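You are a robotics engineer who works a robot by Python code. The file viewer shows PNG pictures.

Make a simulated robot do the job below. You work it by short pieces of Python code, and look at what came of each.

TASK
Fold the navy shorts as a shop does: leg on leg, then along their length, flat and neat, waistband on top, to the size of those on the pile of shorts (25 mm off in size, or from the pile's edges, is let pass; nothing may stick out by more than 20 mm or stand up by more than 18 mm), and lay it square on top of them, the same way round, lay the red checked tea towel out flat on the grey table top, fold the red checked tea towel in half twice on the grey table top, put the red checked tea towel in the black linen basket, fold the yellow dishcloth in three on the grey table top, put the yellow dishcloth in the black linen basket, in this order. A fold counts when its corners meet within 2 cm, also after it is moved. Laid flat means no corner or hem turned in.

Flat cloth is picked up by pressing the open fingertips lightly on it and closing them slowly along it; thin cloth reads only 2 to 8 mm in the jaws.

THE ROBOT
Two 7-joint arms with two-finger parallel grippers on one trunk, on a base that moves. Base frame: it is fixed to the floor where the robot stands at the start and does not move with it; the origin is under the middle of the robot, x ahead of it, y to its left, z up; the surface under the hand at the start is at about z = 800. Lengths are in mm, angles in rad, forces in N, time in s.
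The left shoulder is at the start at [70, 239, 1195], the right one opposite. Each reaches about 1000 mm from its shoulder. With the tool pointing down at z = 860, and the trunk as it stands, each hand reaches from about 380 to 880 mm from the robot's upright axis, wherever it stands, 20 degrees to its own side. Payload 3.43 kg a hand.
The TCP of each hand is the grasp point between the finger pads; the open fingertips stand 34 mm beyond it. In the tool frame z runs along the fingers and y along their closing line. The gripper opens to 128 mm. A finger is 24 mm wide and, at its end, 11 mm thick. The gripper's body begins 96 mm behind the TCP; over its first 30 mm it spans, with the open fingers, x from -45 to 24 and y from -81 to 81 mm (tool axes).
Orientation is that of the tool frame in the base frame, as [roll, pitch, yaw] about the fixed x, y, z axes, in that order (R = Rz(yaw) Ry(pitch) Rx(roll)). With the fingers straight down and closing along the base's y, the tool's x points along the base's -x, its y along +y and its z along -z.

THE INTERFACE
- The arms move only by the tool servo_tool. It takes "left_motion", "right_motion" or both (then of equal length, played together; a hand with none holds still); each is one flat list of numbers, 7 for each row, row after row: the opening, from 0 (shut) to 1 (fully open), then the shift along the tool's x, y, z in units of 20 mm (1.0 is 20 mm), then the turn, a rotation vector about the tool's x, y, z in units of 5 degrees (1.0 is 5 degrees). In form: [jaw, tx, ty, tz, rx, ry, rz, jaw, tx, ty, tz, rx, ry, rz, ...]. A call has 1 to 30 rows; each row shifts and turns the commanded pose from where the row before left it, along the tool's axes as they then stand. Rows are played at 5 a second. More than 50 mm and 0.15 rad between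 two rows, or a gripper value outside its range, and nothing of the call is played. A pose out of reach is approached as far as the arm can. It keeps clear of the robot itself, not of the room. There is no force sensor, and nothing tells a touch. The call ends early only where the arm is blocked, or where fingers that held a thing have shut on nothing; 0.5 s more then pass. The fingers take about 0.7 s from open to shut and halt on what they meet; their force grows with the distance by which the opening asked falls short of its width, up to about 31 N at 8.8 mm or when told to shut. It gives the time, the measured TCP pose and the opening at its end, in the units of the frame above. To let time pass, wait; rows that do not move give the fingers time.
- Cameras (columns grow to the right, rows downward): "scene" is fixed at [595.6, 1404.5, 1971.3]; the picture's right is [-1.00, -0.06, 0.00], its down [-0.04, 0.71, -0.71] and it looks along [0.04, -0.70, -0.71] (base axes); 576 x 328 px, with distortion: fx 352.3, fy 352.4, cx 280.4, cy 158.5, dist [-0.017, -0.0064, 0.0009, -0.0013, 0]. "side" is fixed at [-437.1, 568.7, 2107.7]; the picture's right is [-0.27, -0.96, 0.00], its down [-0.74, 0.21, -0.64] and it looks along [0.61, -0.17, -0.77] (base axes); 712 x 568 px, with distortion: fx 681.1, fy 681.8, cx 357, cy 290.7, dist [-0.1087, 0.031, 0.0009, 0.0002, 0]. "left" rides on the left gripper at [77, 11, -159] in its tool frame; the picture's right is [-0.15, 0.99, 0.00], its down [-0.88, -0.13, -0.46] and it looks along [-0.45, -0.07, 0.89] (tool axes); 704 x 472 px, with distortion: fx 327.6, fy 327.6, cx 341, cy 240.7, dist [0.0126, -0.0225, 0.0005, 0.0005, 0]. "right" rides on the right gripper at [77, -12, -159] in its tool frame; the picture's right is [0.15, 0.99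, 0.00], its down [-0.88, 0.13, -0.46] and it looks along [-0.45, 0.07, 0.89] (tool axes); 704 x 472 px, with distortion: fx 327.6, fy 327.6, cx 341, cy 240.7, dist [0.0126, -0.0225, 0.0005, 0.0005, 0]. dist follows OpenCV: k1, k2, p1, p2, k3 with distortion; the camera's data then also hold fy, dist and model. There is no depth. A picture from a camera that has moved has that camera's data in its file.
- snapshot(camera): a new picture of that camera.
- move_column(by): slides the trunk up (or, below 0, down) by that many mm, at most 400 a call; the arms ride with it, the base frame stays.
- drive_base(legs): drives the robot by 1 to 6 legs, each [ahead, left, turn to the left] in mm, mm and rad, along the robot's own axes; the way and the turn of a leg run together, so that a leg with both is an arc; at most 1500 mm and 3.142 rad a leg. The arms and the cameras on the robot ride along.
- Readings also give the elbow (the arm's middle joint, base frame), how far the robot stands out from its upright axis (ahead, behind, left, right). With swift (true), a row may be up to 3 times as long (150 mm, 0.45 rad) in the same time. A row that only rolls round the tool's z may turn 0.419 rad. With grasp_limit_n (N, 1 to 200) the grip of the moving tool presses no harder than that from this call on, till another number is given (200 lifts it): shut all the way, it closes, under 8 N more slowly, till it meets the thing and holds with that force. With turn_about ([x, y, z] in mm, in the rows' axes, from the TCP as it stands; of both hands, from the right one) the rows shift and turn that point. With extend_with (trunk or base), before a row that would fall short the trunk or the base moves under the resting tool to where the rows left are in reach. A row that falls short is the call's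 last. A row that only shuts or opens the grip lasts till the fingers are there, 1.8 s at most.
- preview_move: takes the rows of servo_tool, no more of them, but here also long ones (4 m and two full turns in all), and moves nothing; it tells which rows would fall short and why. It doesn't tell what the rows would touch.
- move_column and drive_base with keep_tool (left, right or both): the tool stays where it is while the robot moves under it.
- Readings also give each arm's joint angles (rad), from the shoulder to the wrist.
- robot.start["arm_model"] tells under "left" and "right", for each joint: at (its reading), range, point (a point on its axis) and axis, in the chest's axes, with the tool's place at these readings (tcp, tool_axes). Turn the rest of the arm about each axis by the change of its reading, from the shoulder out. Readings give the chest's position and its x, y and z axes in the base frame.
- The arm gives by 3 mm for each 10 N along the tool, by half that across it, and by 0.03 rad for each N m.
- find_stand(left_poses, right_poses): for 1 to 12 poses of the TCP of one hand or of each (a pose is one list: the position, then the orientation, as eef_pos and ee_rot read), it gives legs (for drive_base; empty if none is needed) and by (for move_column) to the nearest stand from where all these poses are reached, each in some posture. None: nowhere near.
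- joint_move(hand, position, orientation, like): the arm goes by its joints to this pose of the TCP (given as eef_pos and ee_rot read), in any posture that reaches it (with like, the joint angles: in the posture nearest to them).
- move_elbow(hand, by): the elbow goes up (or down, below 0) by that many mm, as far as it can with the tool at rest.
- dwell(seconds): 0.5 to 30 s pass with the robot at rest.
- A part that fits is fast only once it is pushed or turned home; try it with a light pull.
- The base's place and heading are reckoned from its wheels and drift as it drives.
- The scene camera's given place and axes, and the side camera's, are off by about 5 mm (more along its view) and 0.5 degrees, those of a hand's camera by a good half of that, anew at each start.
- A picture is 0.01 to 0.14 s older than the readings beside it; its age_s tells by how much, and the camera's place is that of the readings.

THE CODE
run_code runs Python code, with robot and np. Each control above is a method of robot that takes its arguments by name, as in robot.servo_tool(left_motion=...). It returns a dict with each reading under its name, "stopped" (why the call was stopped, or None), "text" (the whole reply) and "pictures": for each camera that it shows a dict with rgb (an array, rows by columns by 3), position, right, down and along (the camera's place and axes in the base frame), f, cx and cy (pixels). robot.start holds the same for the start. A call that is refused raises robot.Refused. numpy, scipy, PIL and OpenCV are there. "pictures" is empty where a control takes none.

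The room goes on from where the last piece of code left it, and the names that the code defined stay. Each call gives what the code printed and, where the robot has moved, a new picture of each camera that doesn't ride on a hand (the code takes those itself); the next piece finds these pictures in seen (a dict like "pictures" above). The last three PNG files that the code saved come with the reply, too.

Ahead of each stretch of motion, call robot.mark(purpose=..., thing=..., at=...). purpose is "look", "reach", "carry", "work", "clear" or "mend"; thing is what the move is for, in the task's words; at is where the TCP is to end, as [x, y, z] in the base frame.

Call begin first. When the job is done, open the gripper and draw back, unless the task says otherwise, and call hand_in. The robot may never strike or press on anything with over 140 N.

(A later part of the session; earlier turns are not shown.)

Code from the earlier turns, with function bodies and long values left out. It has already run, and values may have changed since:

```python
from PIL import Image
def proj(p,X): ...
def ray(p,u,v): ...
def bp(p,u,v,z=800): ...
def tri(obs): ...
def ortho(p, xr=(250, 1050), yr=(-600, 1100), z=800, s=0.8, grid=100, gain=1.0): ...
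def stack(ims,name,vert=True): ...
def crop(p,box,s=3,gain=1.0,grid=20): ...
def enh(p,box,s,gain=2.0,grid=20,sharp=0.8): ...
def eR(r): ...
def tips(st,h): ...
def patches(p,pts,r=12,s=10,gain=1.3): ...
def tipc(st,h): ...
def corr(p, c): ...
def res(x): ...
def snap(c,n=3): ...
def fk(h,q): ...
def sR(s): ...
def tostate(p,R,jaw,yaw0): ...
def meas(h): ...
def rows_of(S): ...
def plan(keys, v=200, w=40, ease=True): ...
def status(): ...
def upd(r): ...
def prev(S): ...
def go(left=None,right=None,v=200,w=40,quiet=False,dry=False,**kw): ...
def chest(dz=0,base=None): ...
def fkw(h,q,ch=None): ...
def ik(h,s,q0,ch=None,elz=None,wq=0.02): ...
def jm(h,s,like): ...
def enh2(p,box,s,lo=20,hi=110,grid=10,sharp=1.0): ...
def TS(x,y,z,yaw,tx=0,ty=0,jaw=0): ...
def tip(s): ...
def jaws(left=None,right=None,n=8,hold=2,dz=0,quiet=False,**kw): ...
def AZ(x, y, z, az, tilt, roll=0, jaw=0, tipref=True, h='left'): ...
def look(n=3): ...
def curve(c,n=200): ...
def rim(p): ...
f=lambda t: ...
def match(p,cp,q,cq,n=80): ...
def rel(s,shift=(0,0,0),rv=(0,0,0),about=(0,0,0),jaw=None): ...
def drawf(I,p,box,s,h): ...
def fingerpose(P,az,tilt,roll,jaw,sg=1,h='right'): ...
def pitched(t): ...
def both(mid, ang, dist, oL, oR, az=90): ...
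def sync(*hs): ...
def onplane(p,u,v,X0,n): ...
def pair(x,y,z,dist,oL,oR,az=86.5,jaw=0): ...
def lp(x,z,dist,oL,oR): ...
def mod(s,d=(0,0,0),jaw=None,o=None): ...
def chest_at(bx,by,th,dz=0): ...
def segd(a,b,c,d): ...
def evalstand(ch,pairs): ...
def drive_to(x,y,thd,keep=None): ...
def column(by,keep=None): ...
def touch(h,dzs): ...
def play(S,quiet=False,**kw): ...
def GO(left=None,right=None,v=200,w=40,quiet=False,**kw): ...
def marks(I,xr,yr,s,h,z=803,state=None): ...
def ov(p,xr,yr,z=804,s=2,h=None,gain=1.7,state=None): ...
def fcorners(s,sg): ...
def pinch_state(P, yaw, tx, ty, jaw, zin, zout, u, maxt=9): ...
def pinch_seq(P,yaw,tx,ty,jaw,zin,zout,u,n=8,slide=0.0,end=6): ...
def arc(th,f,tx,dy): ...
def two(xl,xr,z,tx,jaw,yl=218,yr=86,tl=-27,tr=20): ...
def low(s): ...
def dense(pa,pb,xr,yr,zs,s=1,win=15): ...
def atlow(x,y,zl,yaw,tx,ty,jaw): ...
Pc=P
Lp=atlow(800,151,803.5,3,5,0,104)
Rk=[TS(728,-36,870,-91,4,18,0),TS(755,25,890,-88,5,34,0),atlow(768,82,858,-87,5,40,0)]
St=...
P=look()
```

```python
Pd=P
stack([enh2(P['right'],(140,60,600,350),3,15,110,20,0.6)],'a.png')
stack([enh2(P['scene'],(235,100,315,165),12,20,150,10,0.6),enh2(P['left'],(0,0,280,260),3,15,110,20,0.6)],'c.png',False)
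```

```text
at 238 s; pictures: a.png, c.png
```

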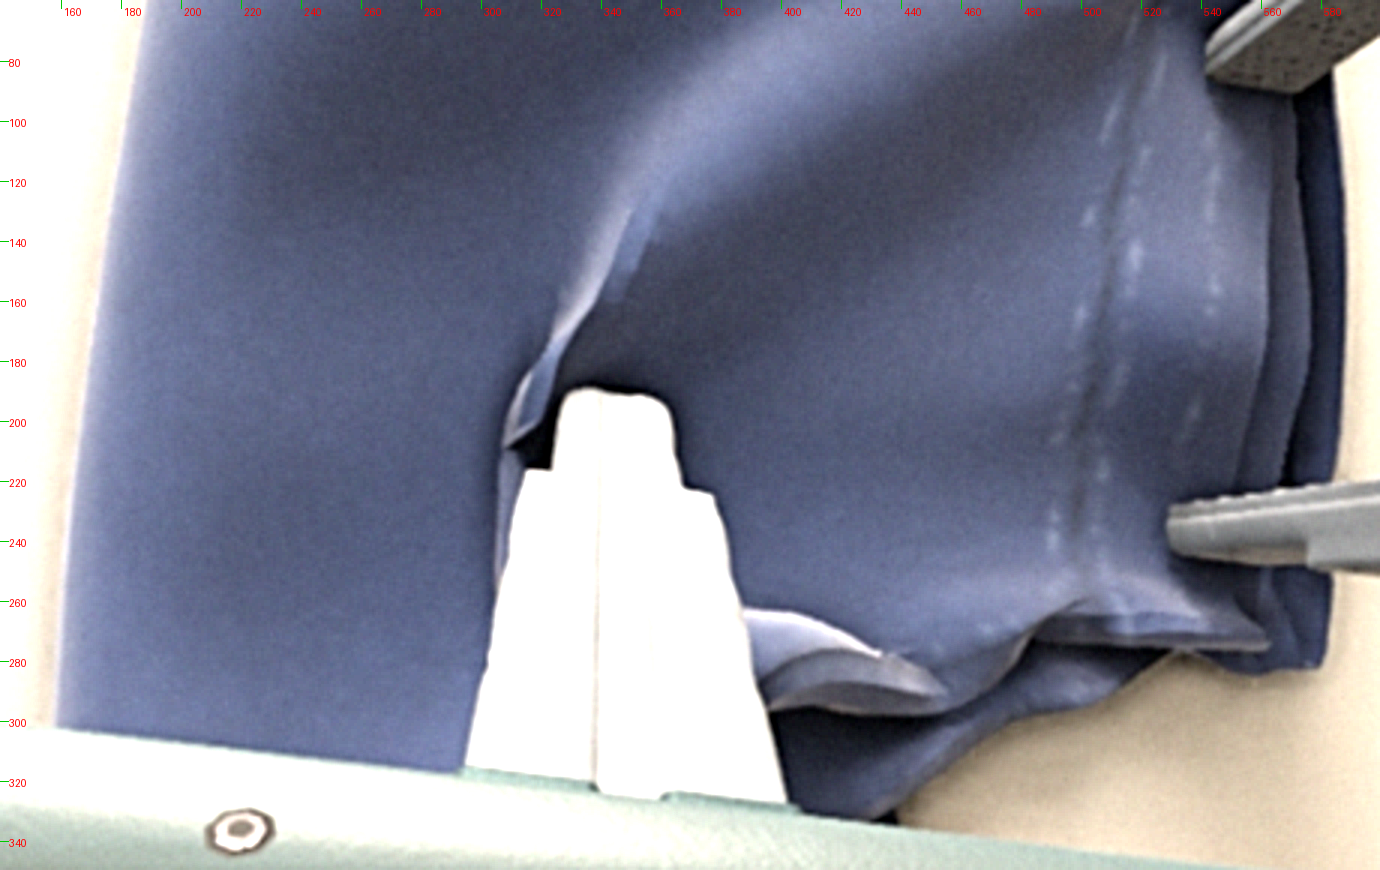

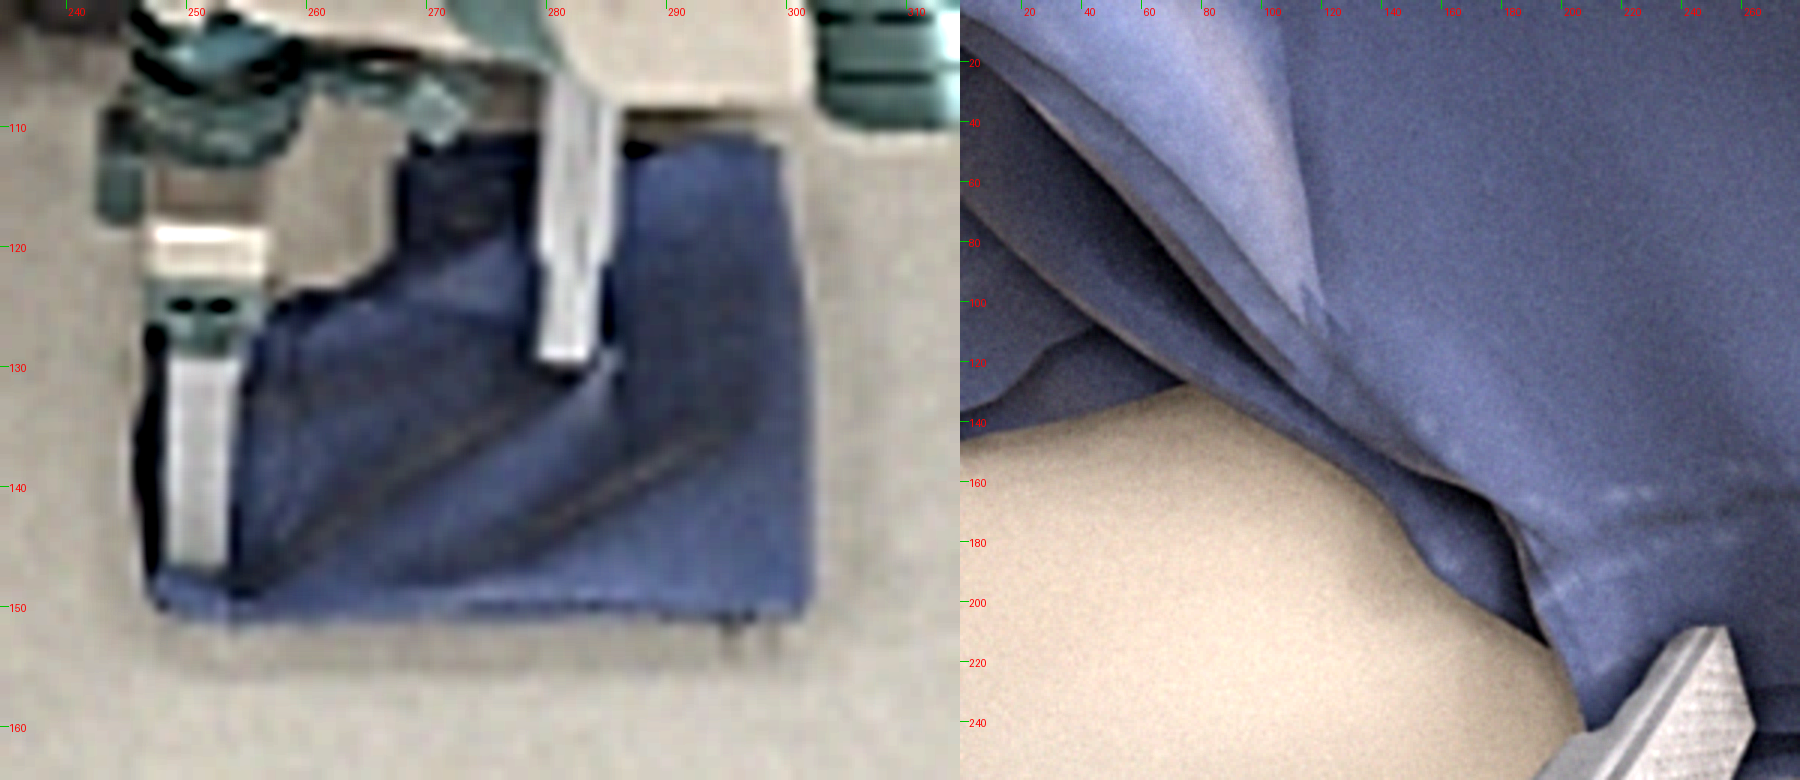

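```python
St=[atlow(620,84,809,-87,1,25,0),atlow(580,82,809,-87,0,20,0)]
GO(right=St,v=45)
print(low(meas('left')),low(meas('right')))
P=look()
stack([Image.fromarray(P['left']['rgb']),Image.fromarray(P['right']['rgb'])],'b.png')
stack([ortho(Pd['scene'],(500,900),(-150,320),815,2,50,1.6),ortho(P['scene'],(500,900),(-150,320),815,2,50,1.6)],'a.png',False)
```

```text
left meas [796.4 150.4 841.4   3.2   4.9   0.2 102.6] err [-0.6 -0.6  2.7  0.2 -0.1  0.2] q [ 1.34  0.29 -1.83  0.94 -1.64  1.11 -2.31] elb [522.0, 337.0, 1210.0]
right meas [580.2  70.1 846.6 -87.1   0.4  20.    0. ] err [ 0.2 -0.3  1.3 -0.1  0.4  0. ] q [ 0.99  0.28 -1.41  1.59 -2.    1.24 -0.44] elb [427.0, -314.0, 1089.0]
t 242.1 chest [30.2, 38.3, 1315.5] base [25.6, 38.7, -0.063]
806.3937334006523 810.2670003197612
at 242 s; pictures: scene, side, b.png, a.png
```

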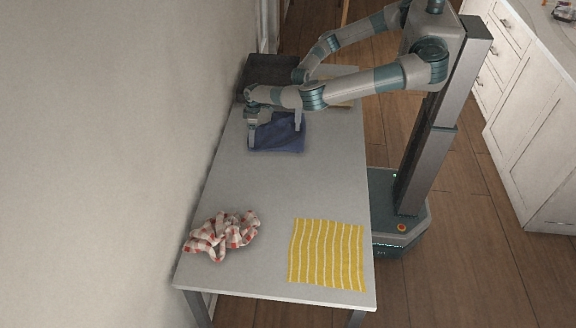

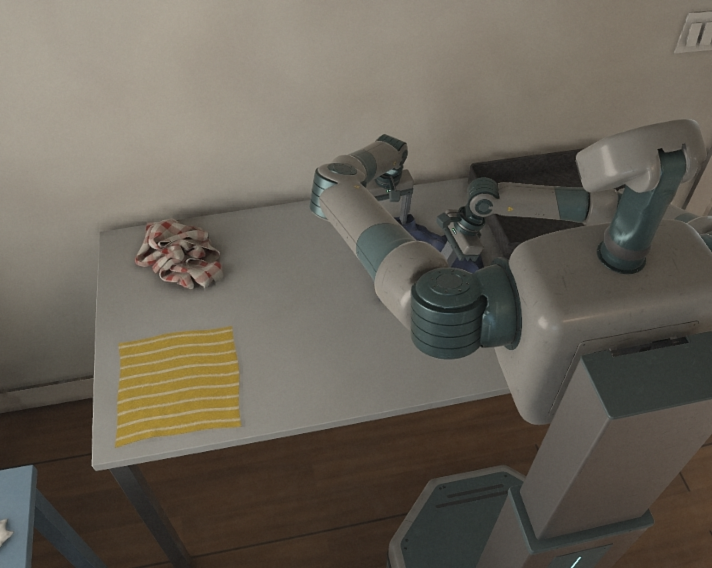

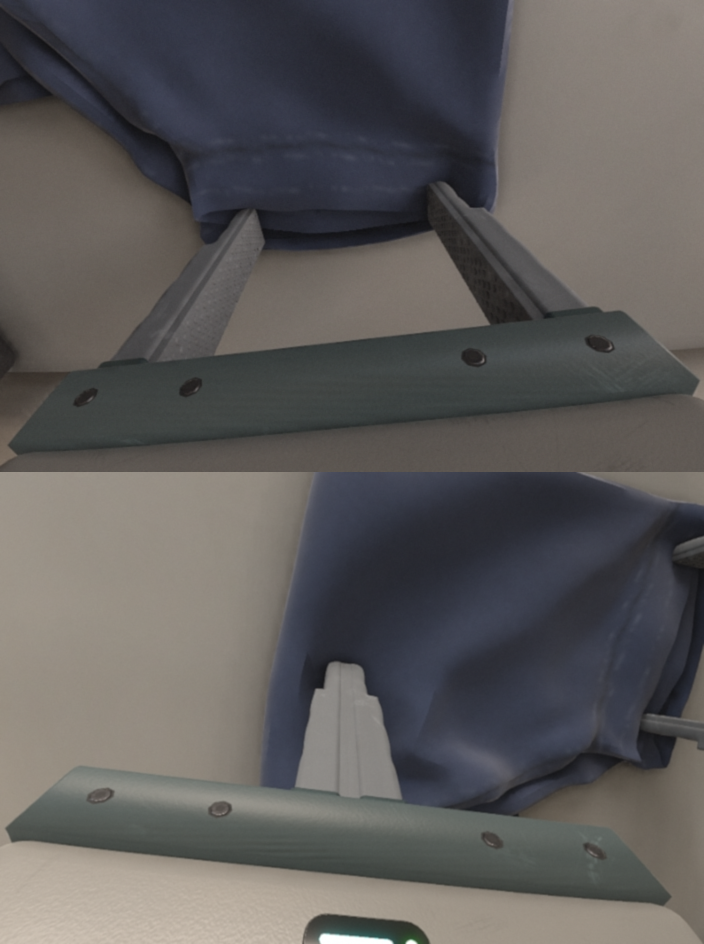

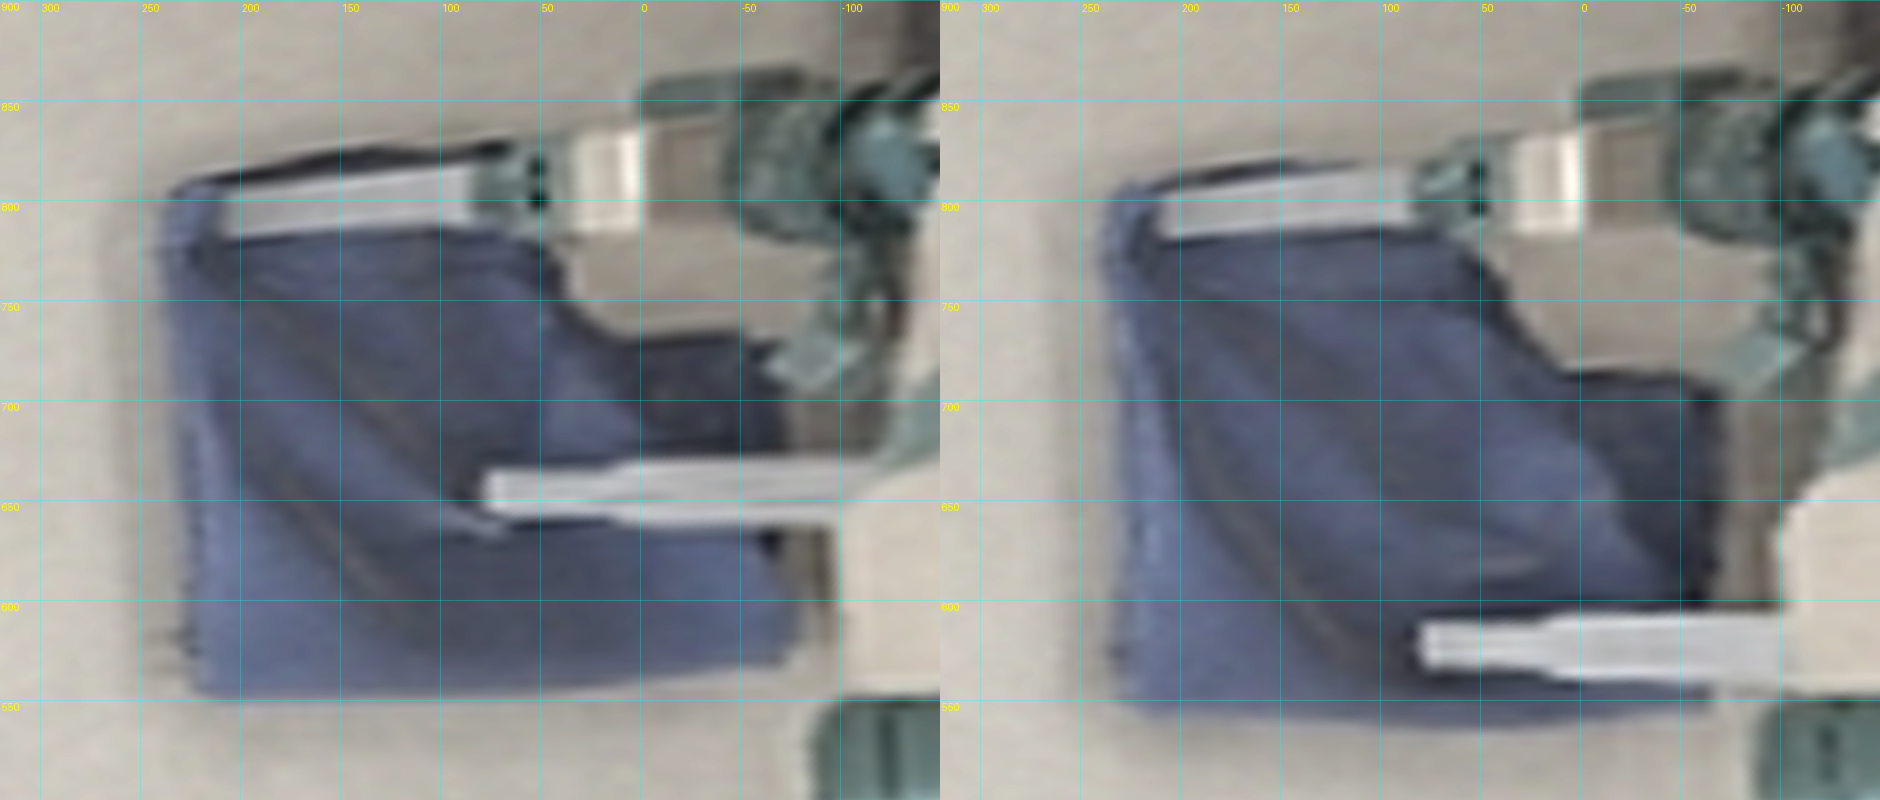

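```python
Lk=[TS(798,155,850,5,5,0,100),TS(760,200,915,45,5,-10,80),TS(680,225,940,88,0,-15,60)]
Rk=[atlow(580,82,809,-87,0,20,0),TS(580,70,850,-87,0,18,10),TS(620,10,935,-90,0,14,60)]
GO(left=Lk,right=Rk,v=180,w=70)
P=look()
stack([Image.fromarray(P['left']['rgb']),Image.fromarray(P['right']['rgb'])],'b.png')
stack([ortho(P['left'],(500,880),(-130,290),812,2.2,50,1.8),ortho(P['right'],(500,880),(-130,290),812,2.2,50,1.8)],'a.png',False)
stack([enh(P['scene'],(220,90,340,170),8,1.6,20),enh(P['side'],(340,190,520,320),5,1.8,20)],'c.png')
```

```text
left meas [679.1 235.1 972.3  88.1   0.1 -15.   59.8] err [-0.9  1.3 -0.5  0.1  0.1 -0. ] q [ 1.48  0.8  -1.73  1.64 -1.48  1.14 -0.74] elb [448.0, 536.0, 1281.0]
right meas [619.8   2.6 968.8 -89.9  -0.   13.8  60.1] err [-0.2  0.8  0.8  0.1 -0.  -0.2] q [ 1.19  0.36 -1.34  1.66 -1.83  1.47 -0.4 ] elb [455.0, -351.0, 1171.0]
t 246.2 chest [31.1, 39.3, 1316.2] base [25.6, 38.7, -0.063]
at 246 s; pictures: scene, side, b.png, a.png, c.png
```

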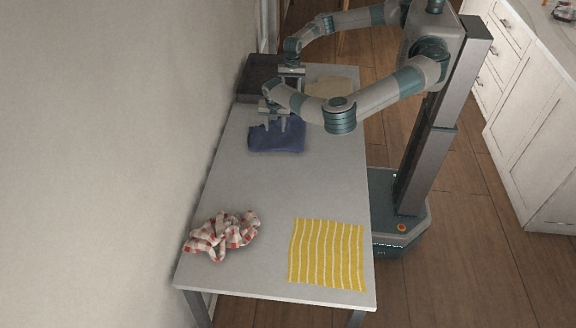

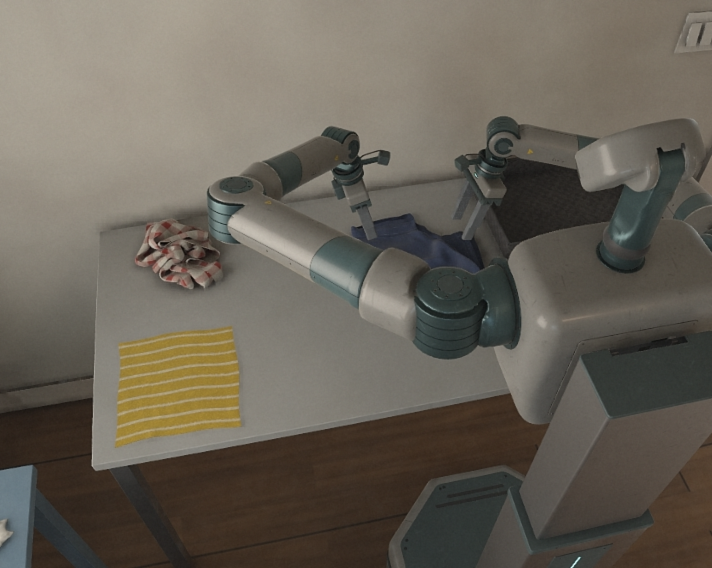

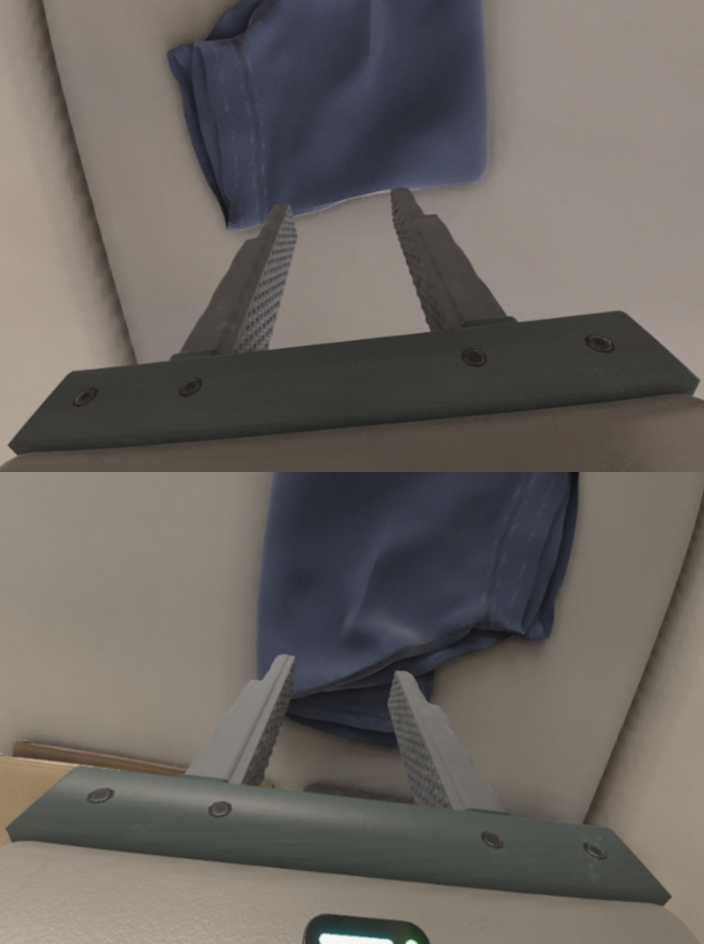

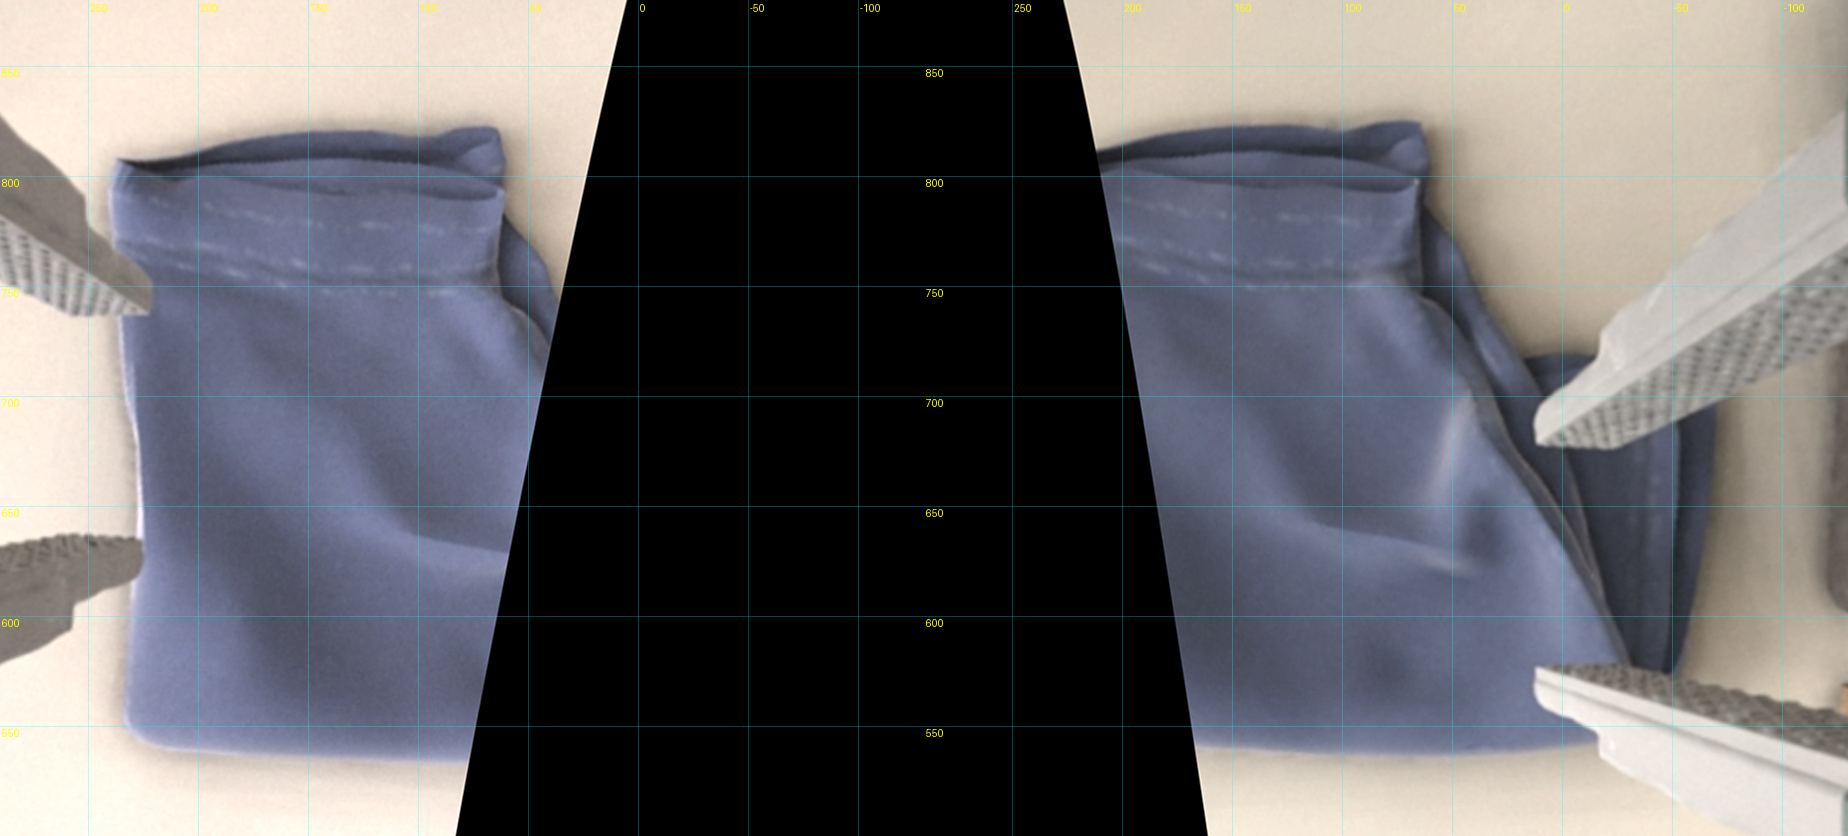

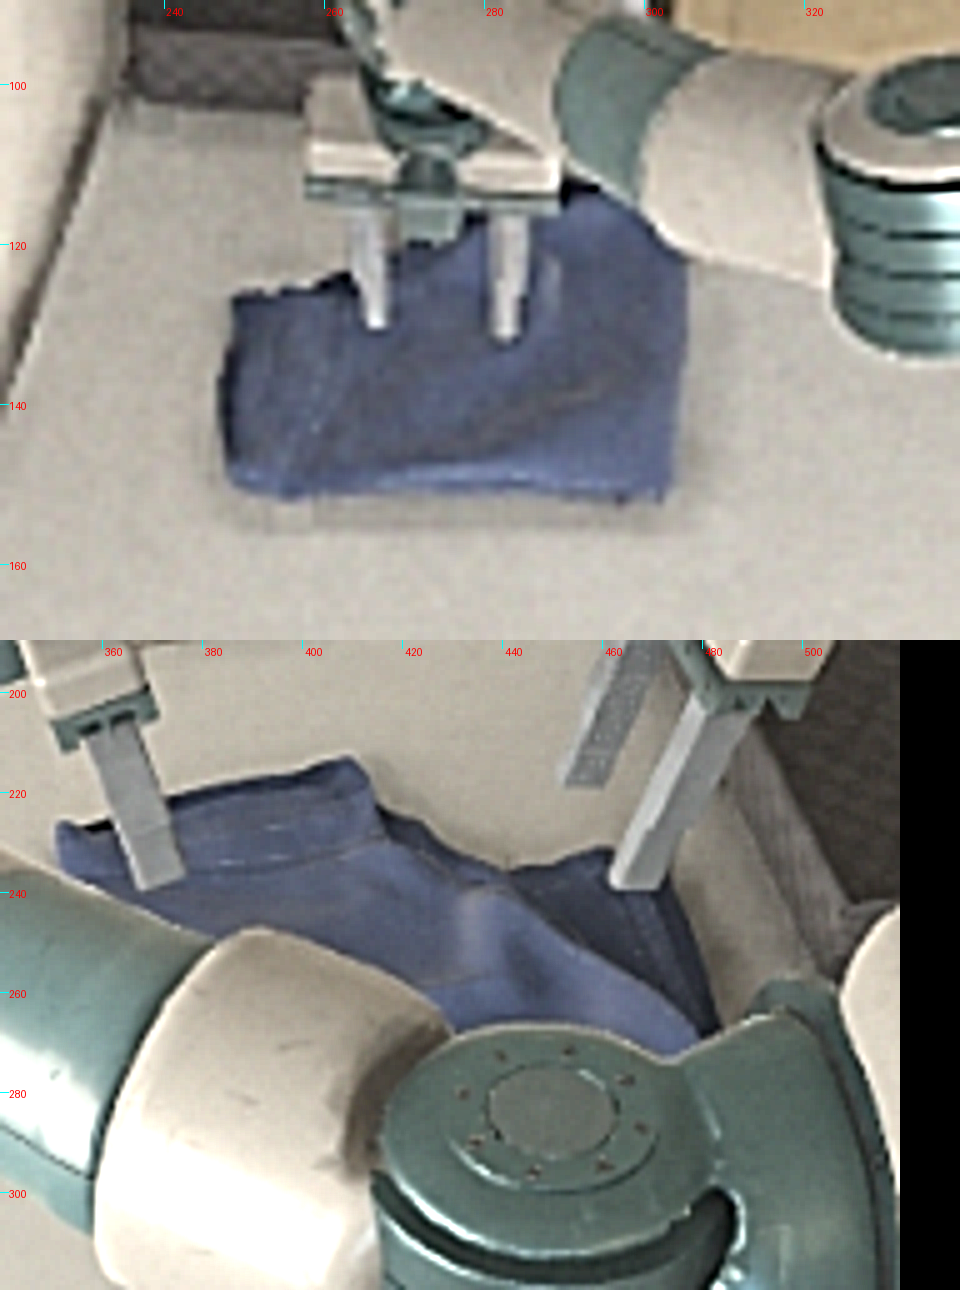

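```python
GO(left=[TS(745,140,895,88,3,-22,20),atlow(772,92,848,88,4,-25,0)],right=[TS(675,-5,885,-80,0,18,15),atlow(695,-2,848,-72,-3,20,0)],v=150,w=50)
P=look()
stack([Image.fromarray(P['left']['rgb']),Image.fromarray(P['right']['rgb'])],'b.png')
stack([ov(P['left'],(640,860),(-20,260),812,3,'left',1.8),ov(P['right'],(520,860),(-100,130),812,3,'right',2.0)],'a.png',False)
```

```text
left meas [769.3 107.6 884.6  88.1   3.9 -25.2   0. ] err [-0.4  1.2 -0.2  0.1 -0.1 -0.2] q [ 1.29  0.48 -1.66  1.18 -1.41  0.93 -0.95] elb [501.0, 415.0, 1204.0]
right meas [696.3 -13.1 884.9 -72.   -3.1  19.6   0. ] err [-0.4  0.5  0.2 -0.  -0.1 -0.4] q [ 1.12  0.28 -1.33  1.22 -1.73  1.31 -1.1 ] elb [454.0, -320.0, 1141.0]
t 248.3 chest [31.7, 38.8, 1314.5] base [25.6, 38.7, -0.063]
at 248 s; pictures: scene, side, b.png, a.png
```

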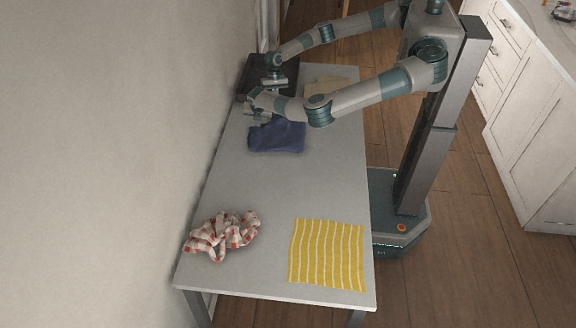

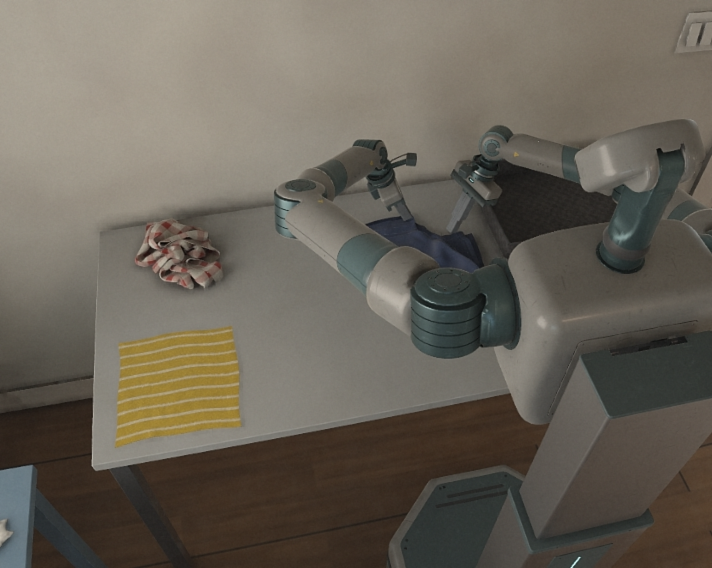

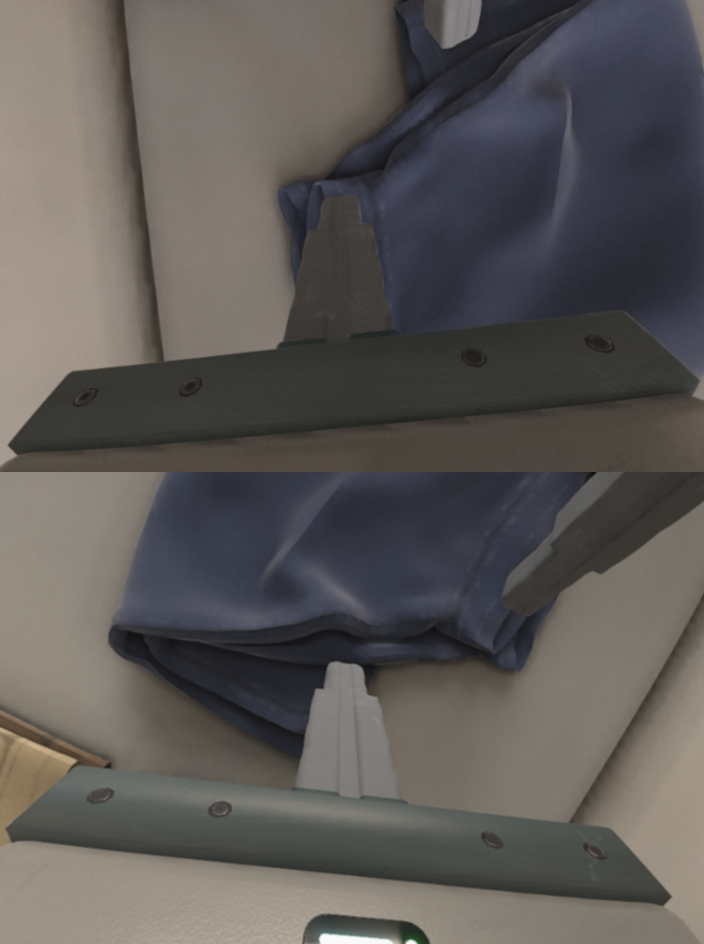

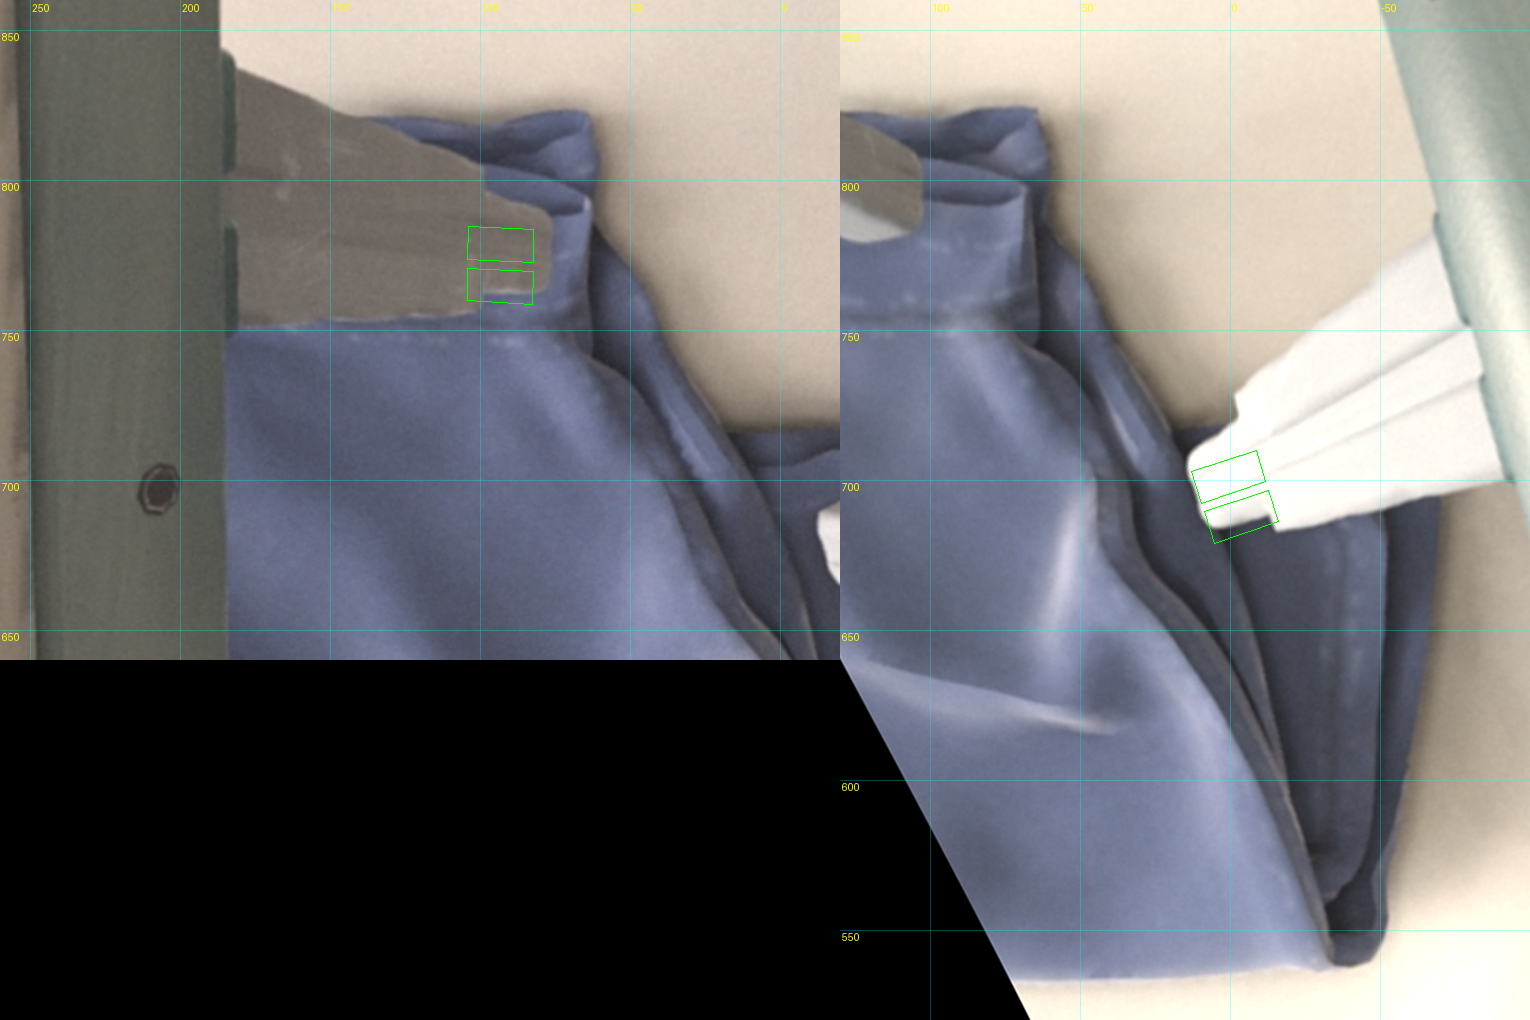

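```python
GO(left=[atlow(768,78,836,88,4,-25,0),atlow(767,75,818,88,4,-25,0)],right=[atlow(689,12,826,-68,-6,19,0),atlow(690,22,807,-68,-6,19,0)],v=55,quiet=True)
GO(left=[atlow(770,74,807,88,4,-25,0),atlow(792,73,806.5,88,5,-25,0)],v=30)
print(low(meas('left')),low(meas('right')))
P=look()
stack([Image.fromarray(P['left']['rgb']),Image.fromarray(P['right']['rgb'])],'b.png')
stack([ov(P['left'],(640,860),(-20,260),812,3,'left',1.8),ov(P['right'],(520,860),(-100,130),812,3,'right',2.0)],'a.png',False)
```

```text
left meas [788.8  88.6 843.8  87.9   4.5 -25.2   0. ] err [-0.3  1.2  0.3 -0.1 -0.5 -0.2] q [ 1.23  0.37 -1.64  0.98 -1.39  0.91 -1.06] elb [505.0, 372.0, 1175.0]
right meas [693.3  11.  844.4 -68.1  -5.8  18.7   0. ] err [-0.2  0.   1.  -0.1  0.2 -0.3] q [ 1.1   0.19 -1.35  1.07 -1.73  1.29 -1.23] elb [457.0, -280.0, 1126.0]
t 252.4 chest [31.4, 38.7, 1314.5] base [25.6, 38.7, -0.063]
806.9227373110265 808.0098485833837
at 252 s; pictures: scene, side, b.png, a.png
```

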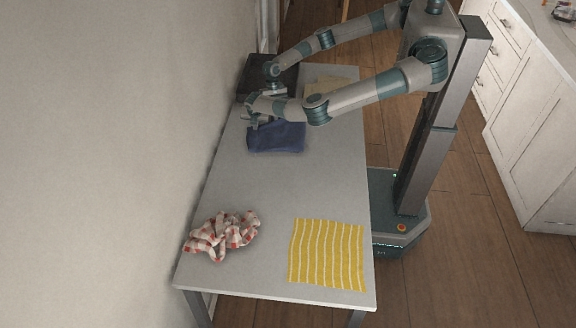

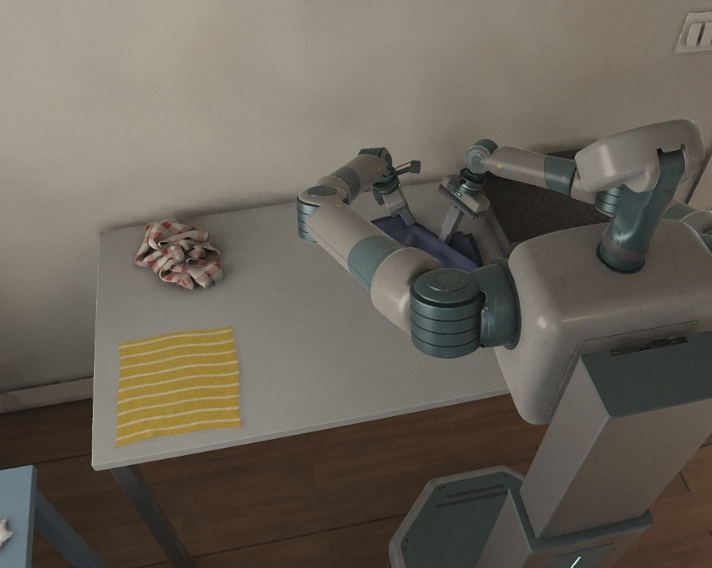

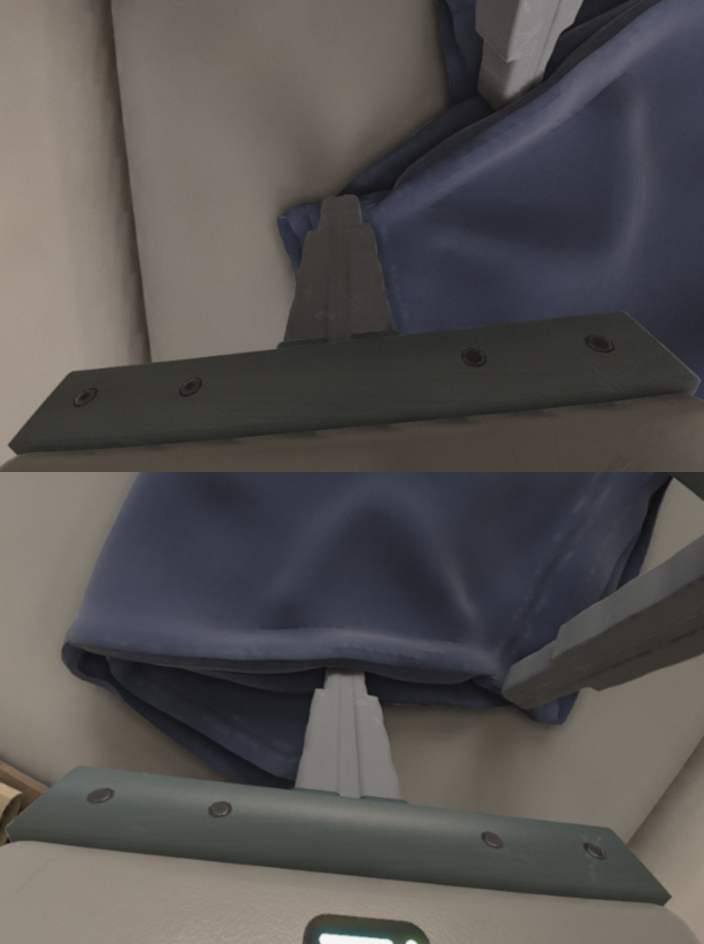

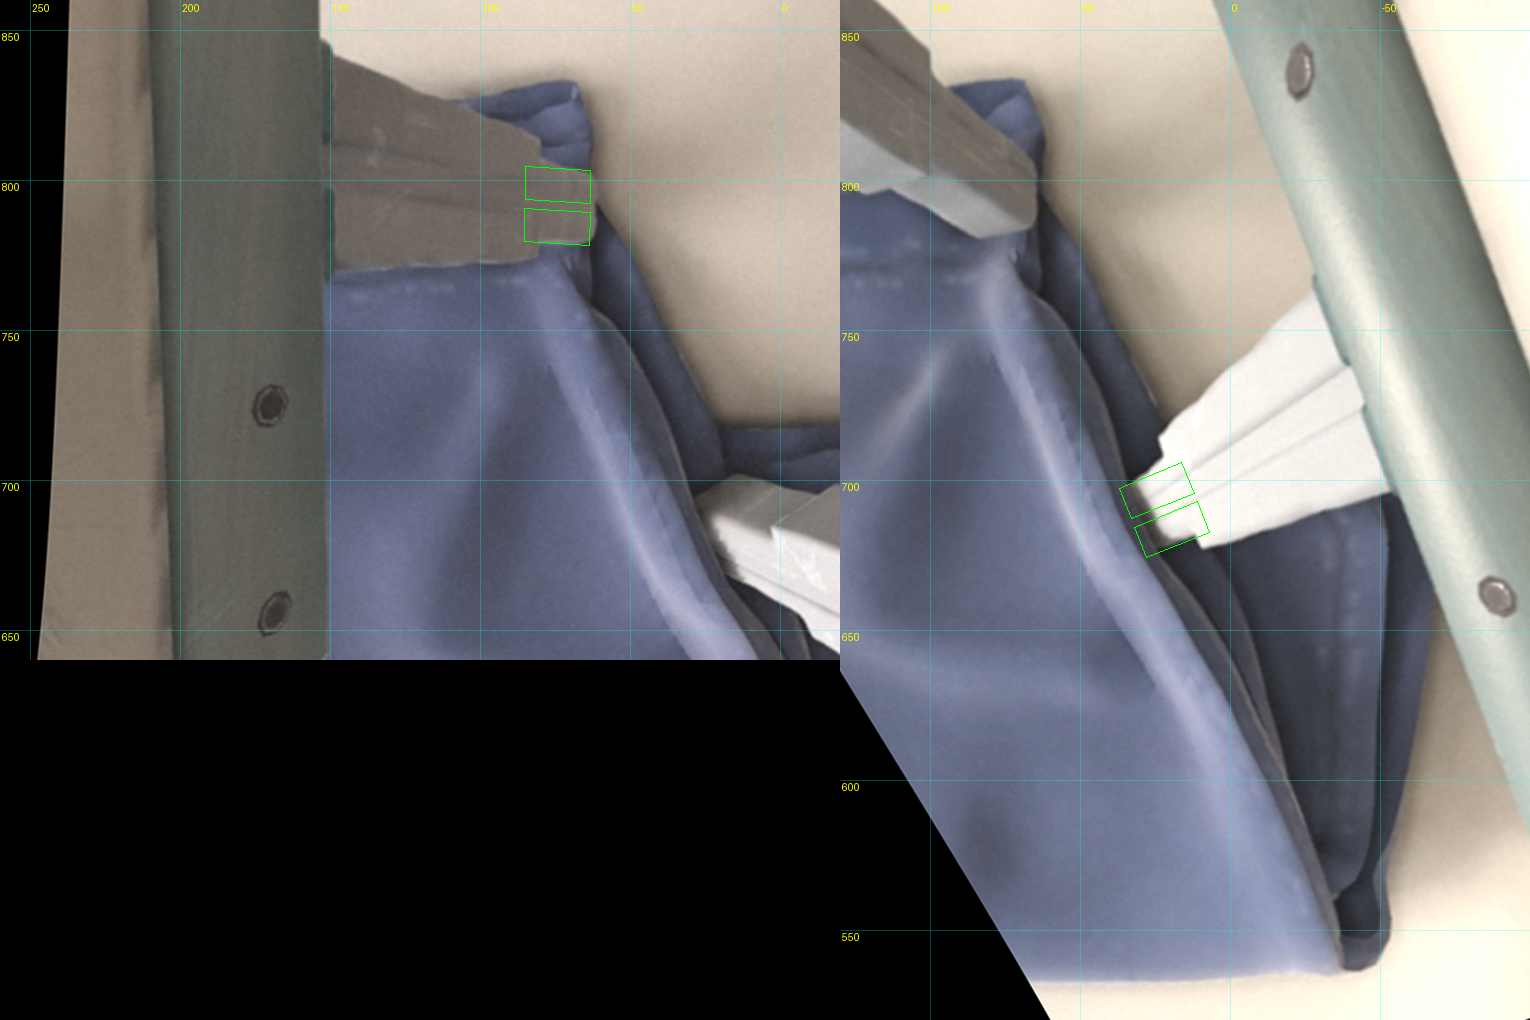

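```python
GO(left=[atlow(793,73,807,88,5,-25,0),atlow(804,76,807.5,88,6,-25,0),atlow(805,80,830,88,6,-25,0),atlow(770,130,890,88,4,-24,0)],right=[atlow(690,22,805.5,-68,-6,19,0)]*4,v=45)
print(low(meas('left')),low(meas('right')))
P=look()
stack([Image.fromarray(P['left']['rgb']),Image.fromarray(P['right']['rgb'])],'b.png')
stack([ov(P['left'],(520,860),(-20,260),812,3,None,1.8),ov(P['right'],(520,860),(-100,180),812,3,'right',2.0)],'a.png',False)
```

```text
left meas [767.4 145.  926.   88.1   3.9 -24.3   0. ] err [-0.3  1.2 -0.8  0.1 -0.1 -0.3] q [ 1.35  0.56 -1.64  1.26 -1.41  1.   -0.94] elb [493.0, 450.0, 1228.0]
right meas [693.6  11.3 842.4 -68.1  -5.9  18.6   0. ] err [ 0.1  0.3  0.5 -0.1  0.1 -0.4] q [ 1.09  0.19 -1.36  1.07 -1.73  1.29 -1.23] elb [457.0, -279.0, 1125.0]
t 256.4 chest [31.6, 39.1, 1314.5] base [25.6, 38.7, -0.063]
889.1857178468189 806.0315750642466
at 257 s; pictures: scene, side, b.png, a.png
```

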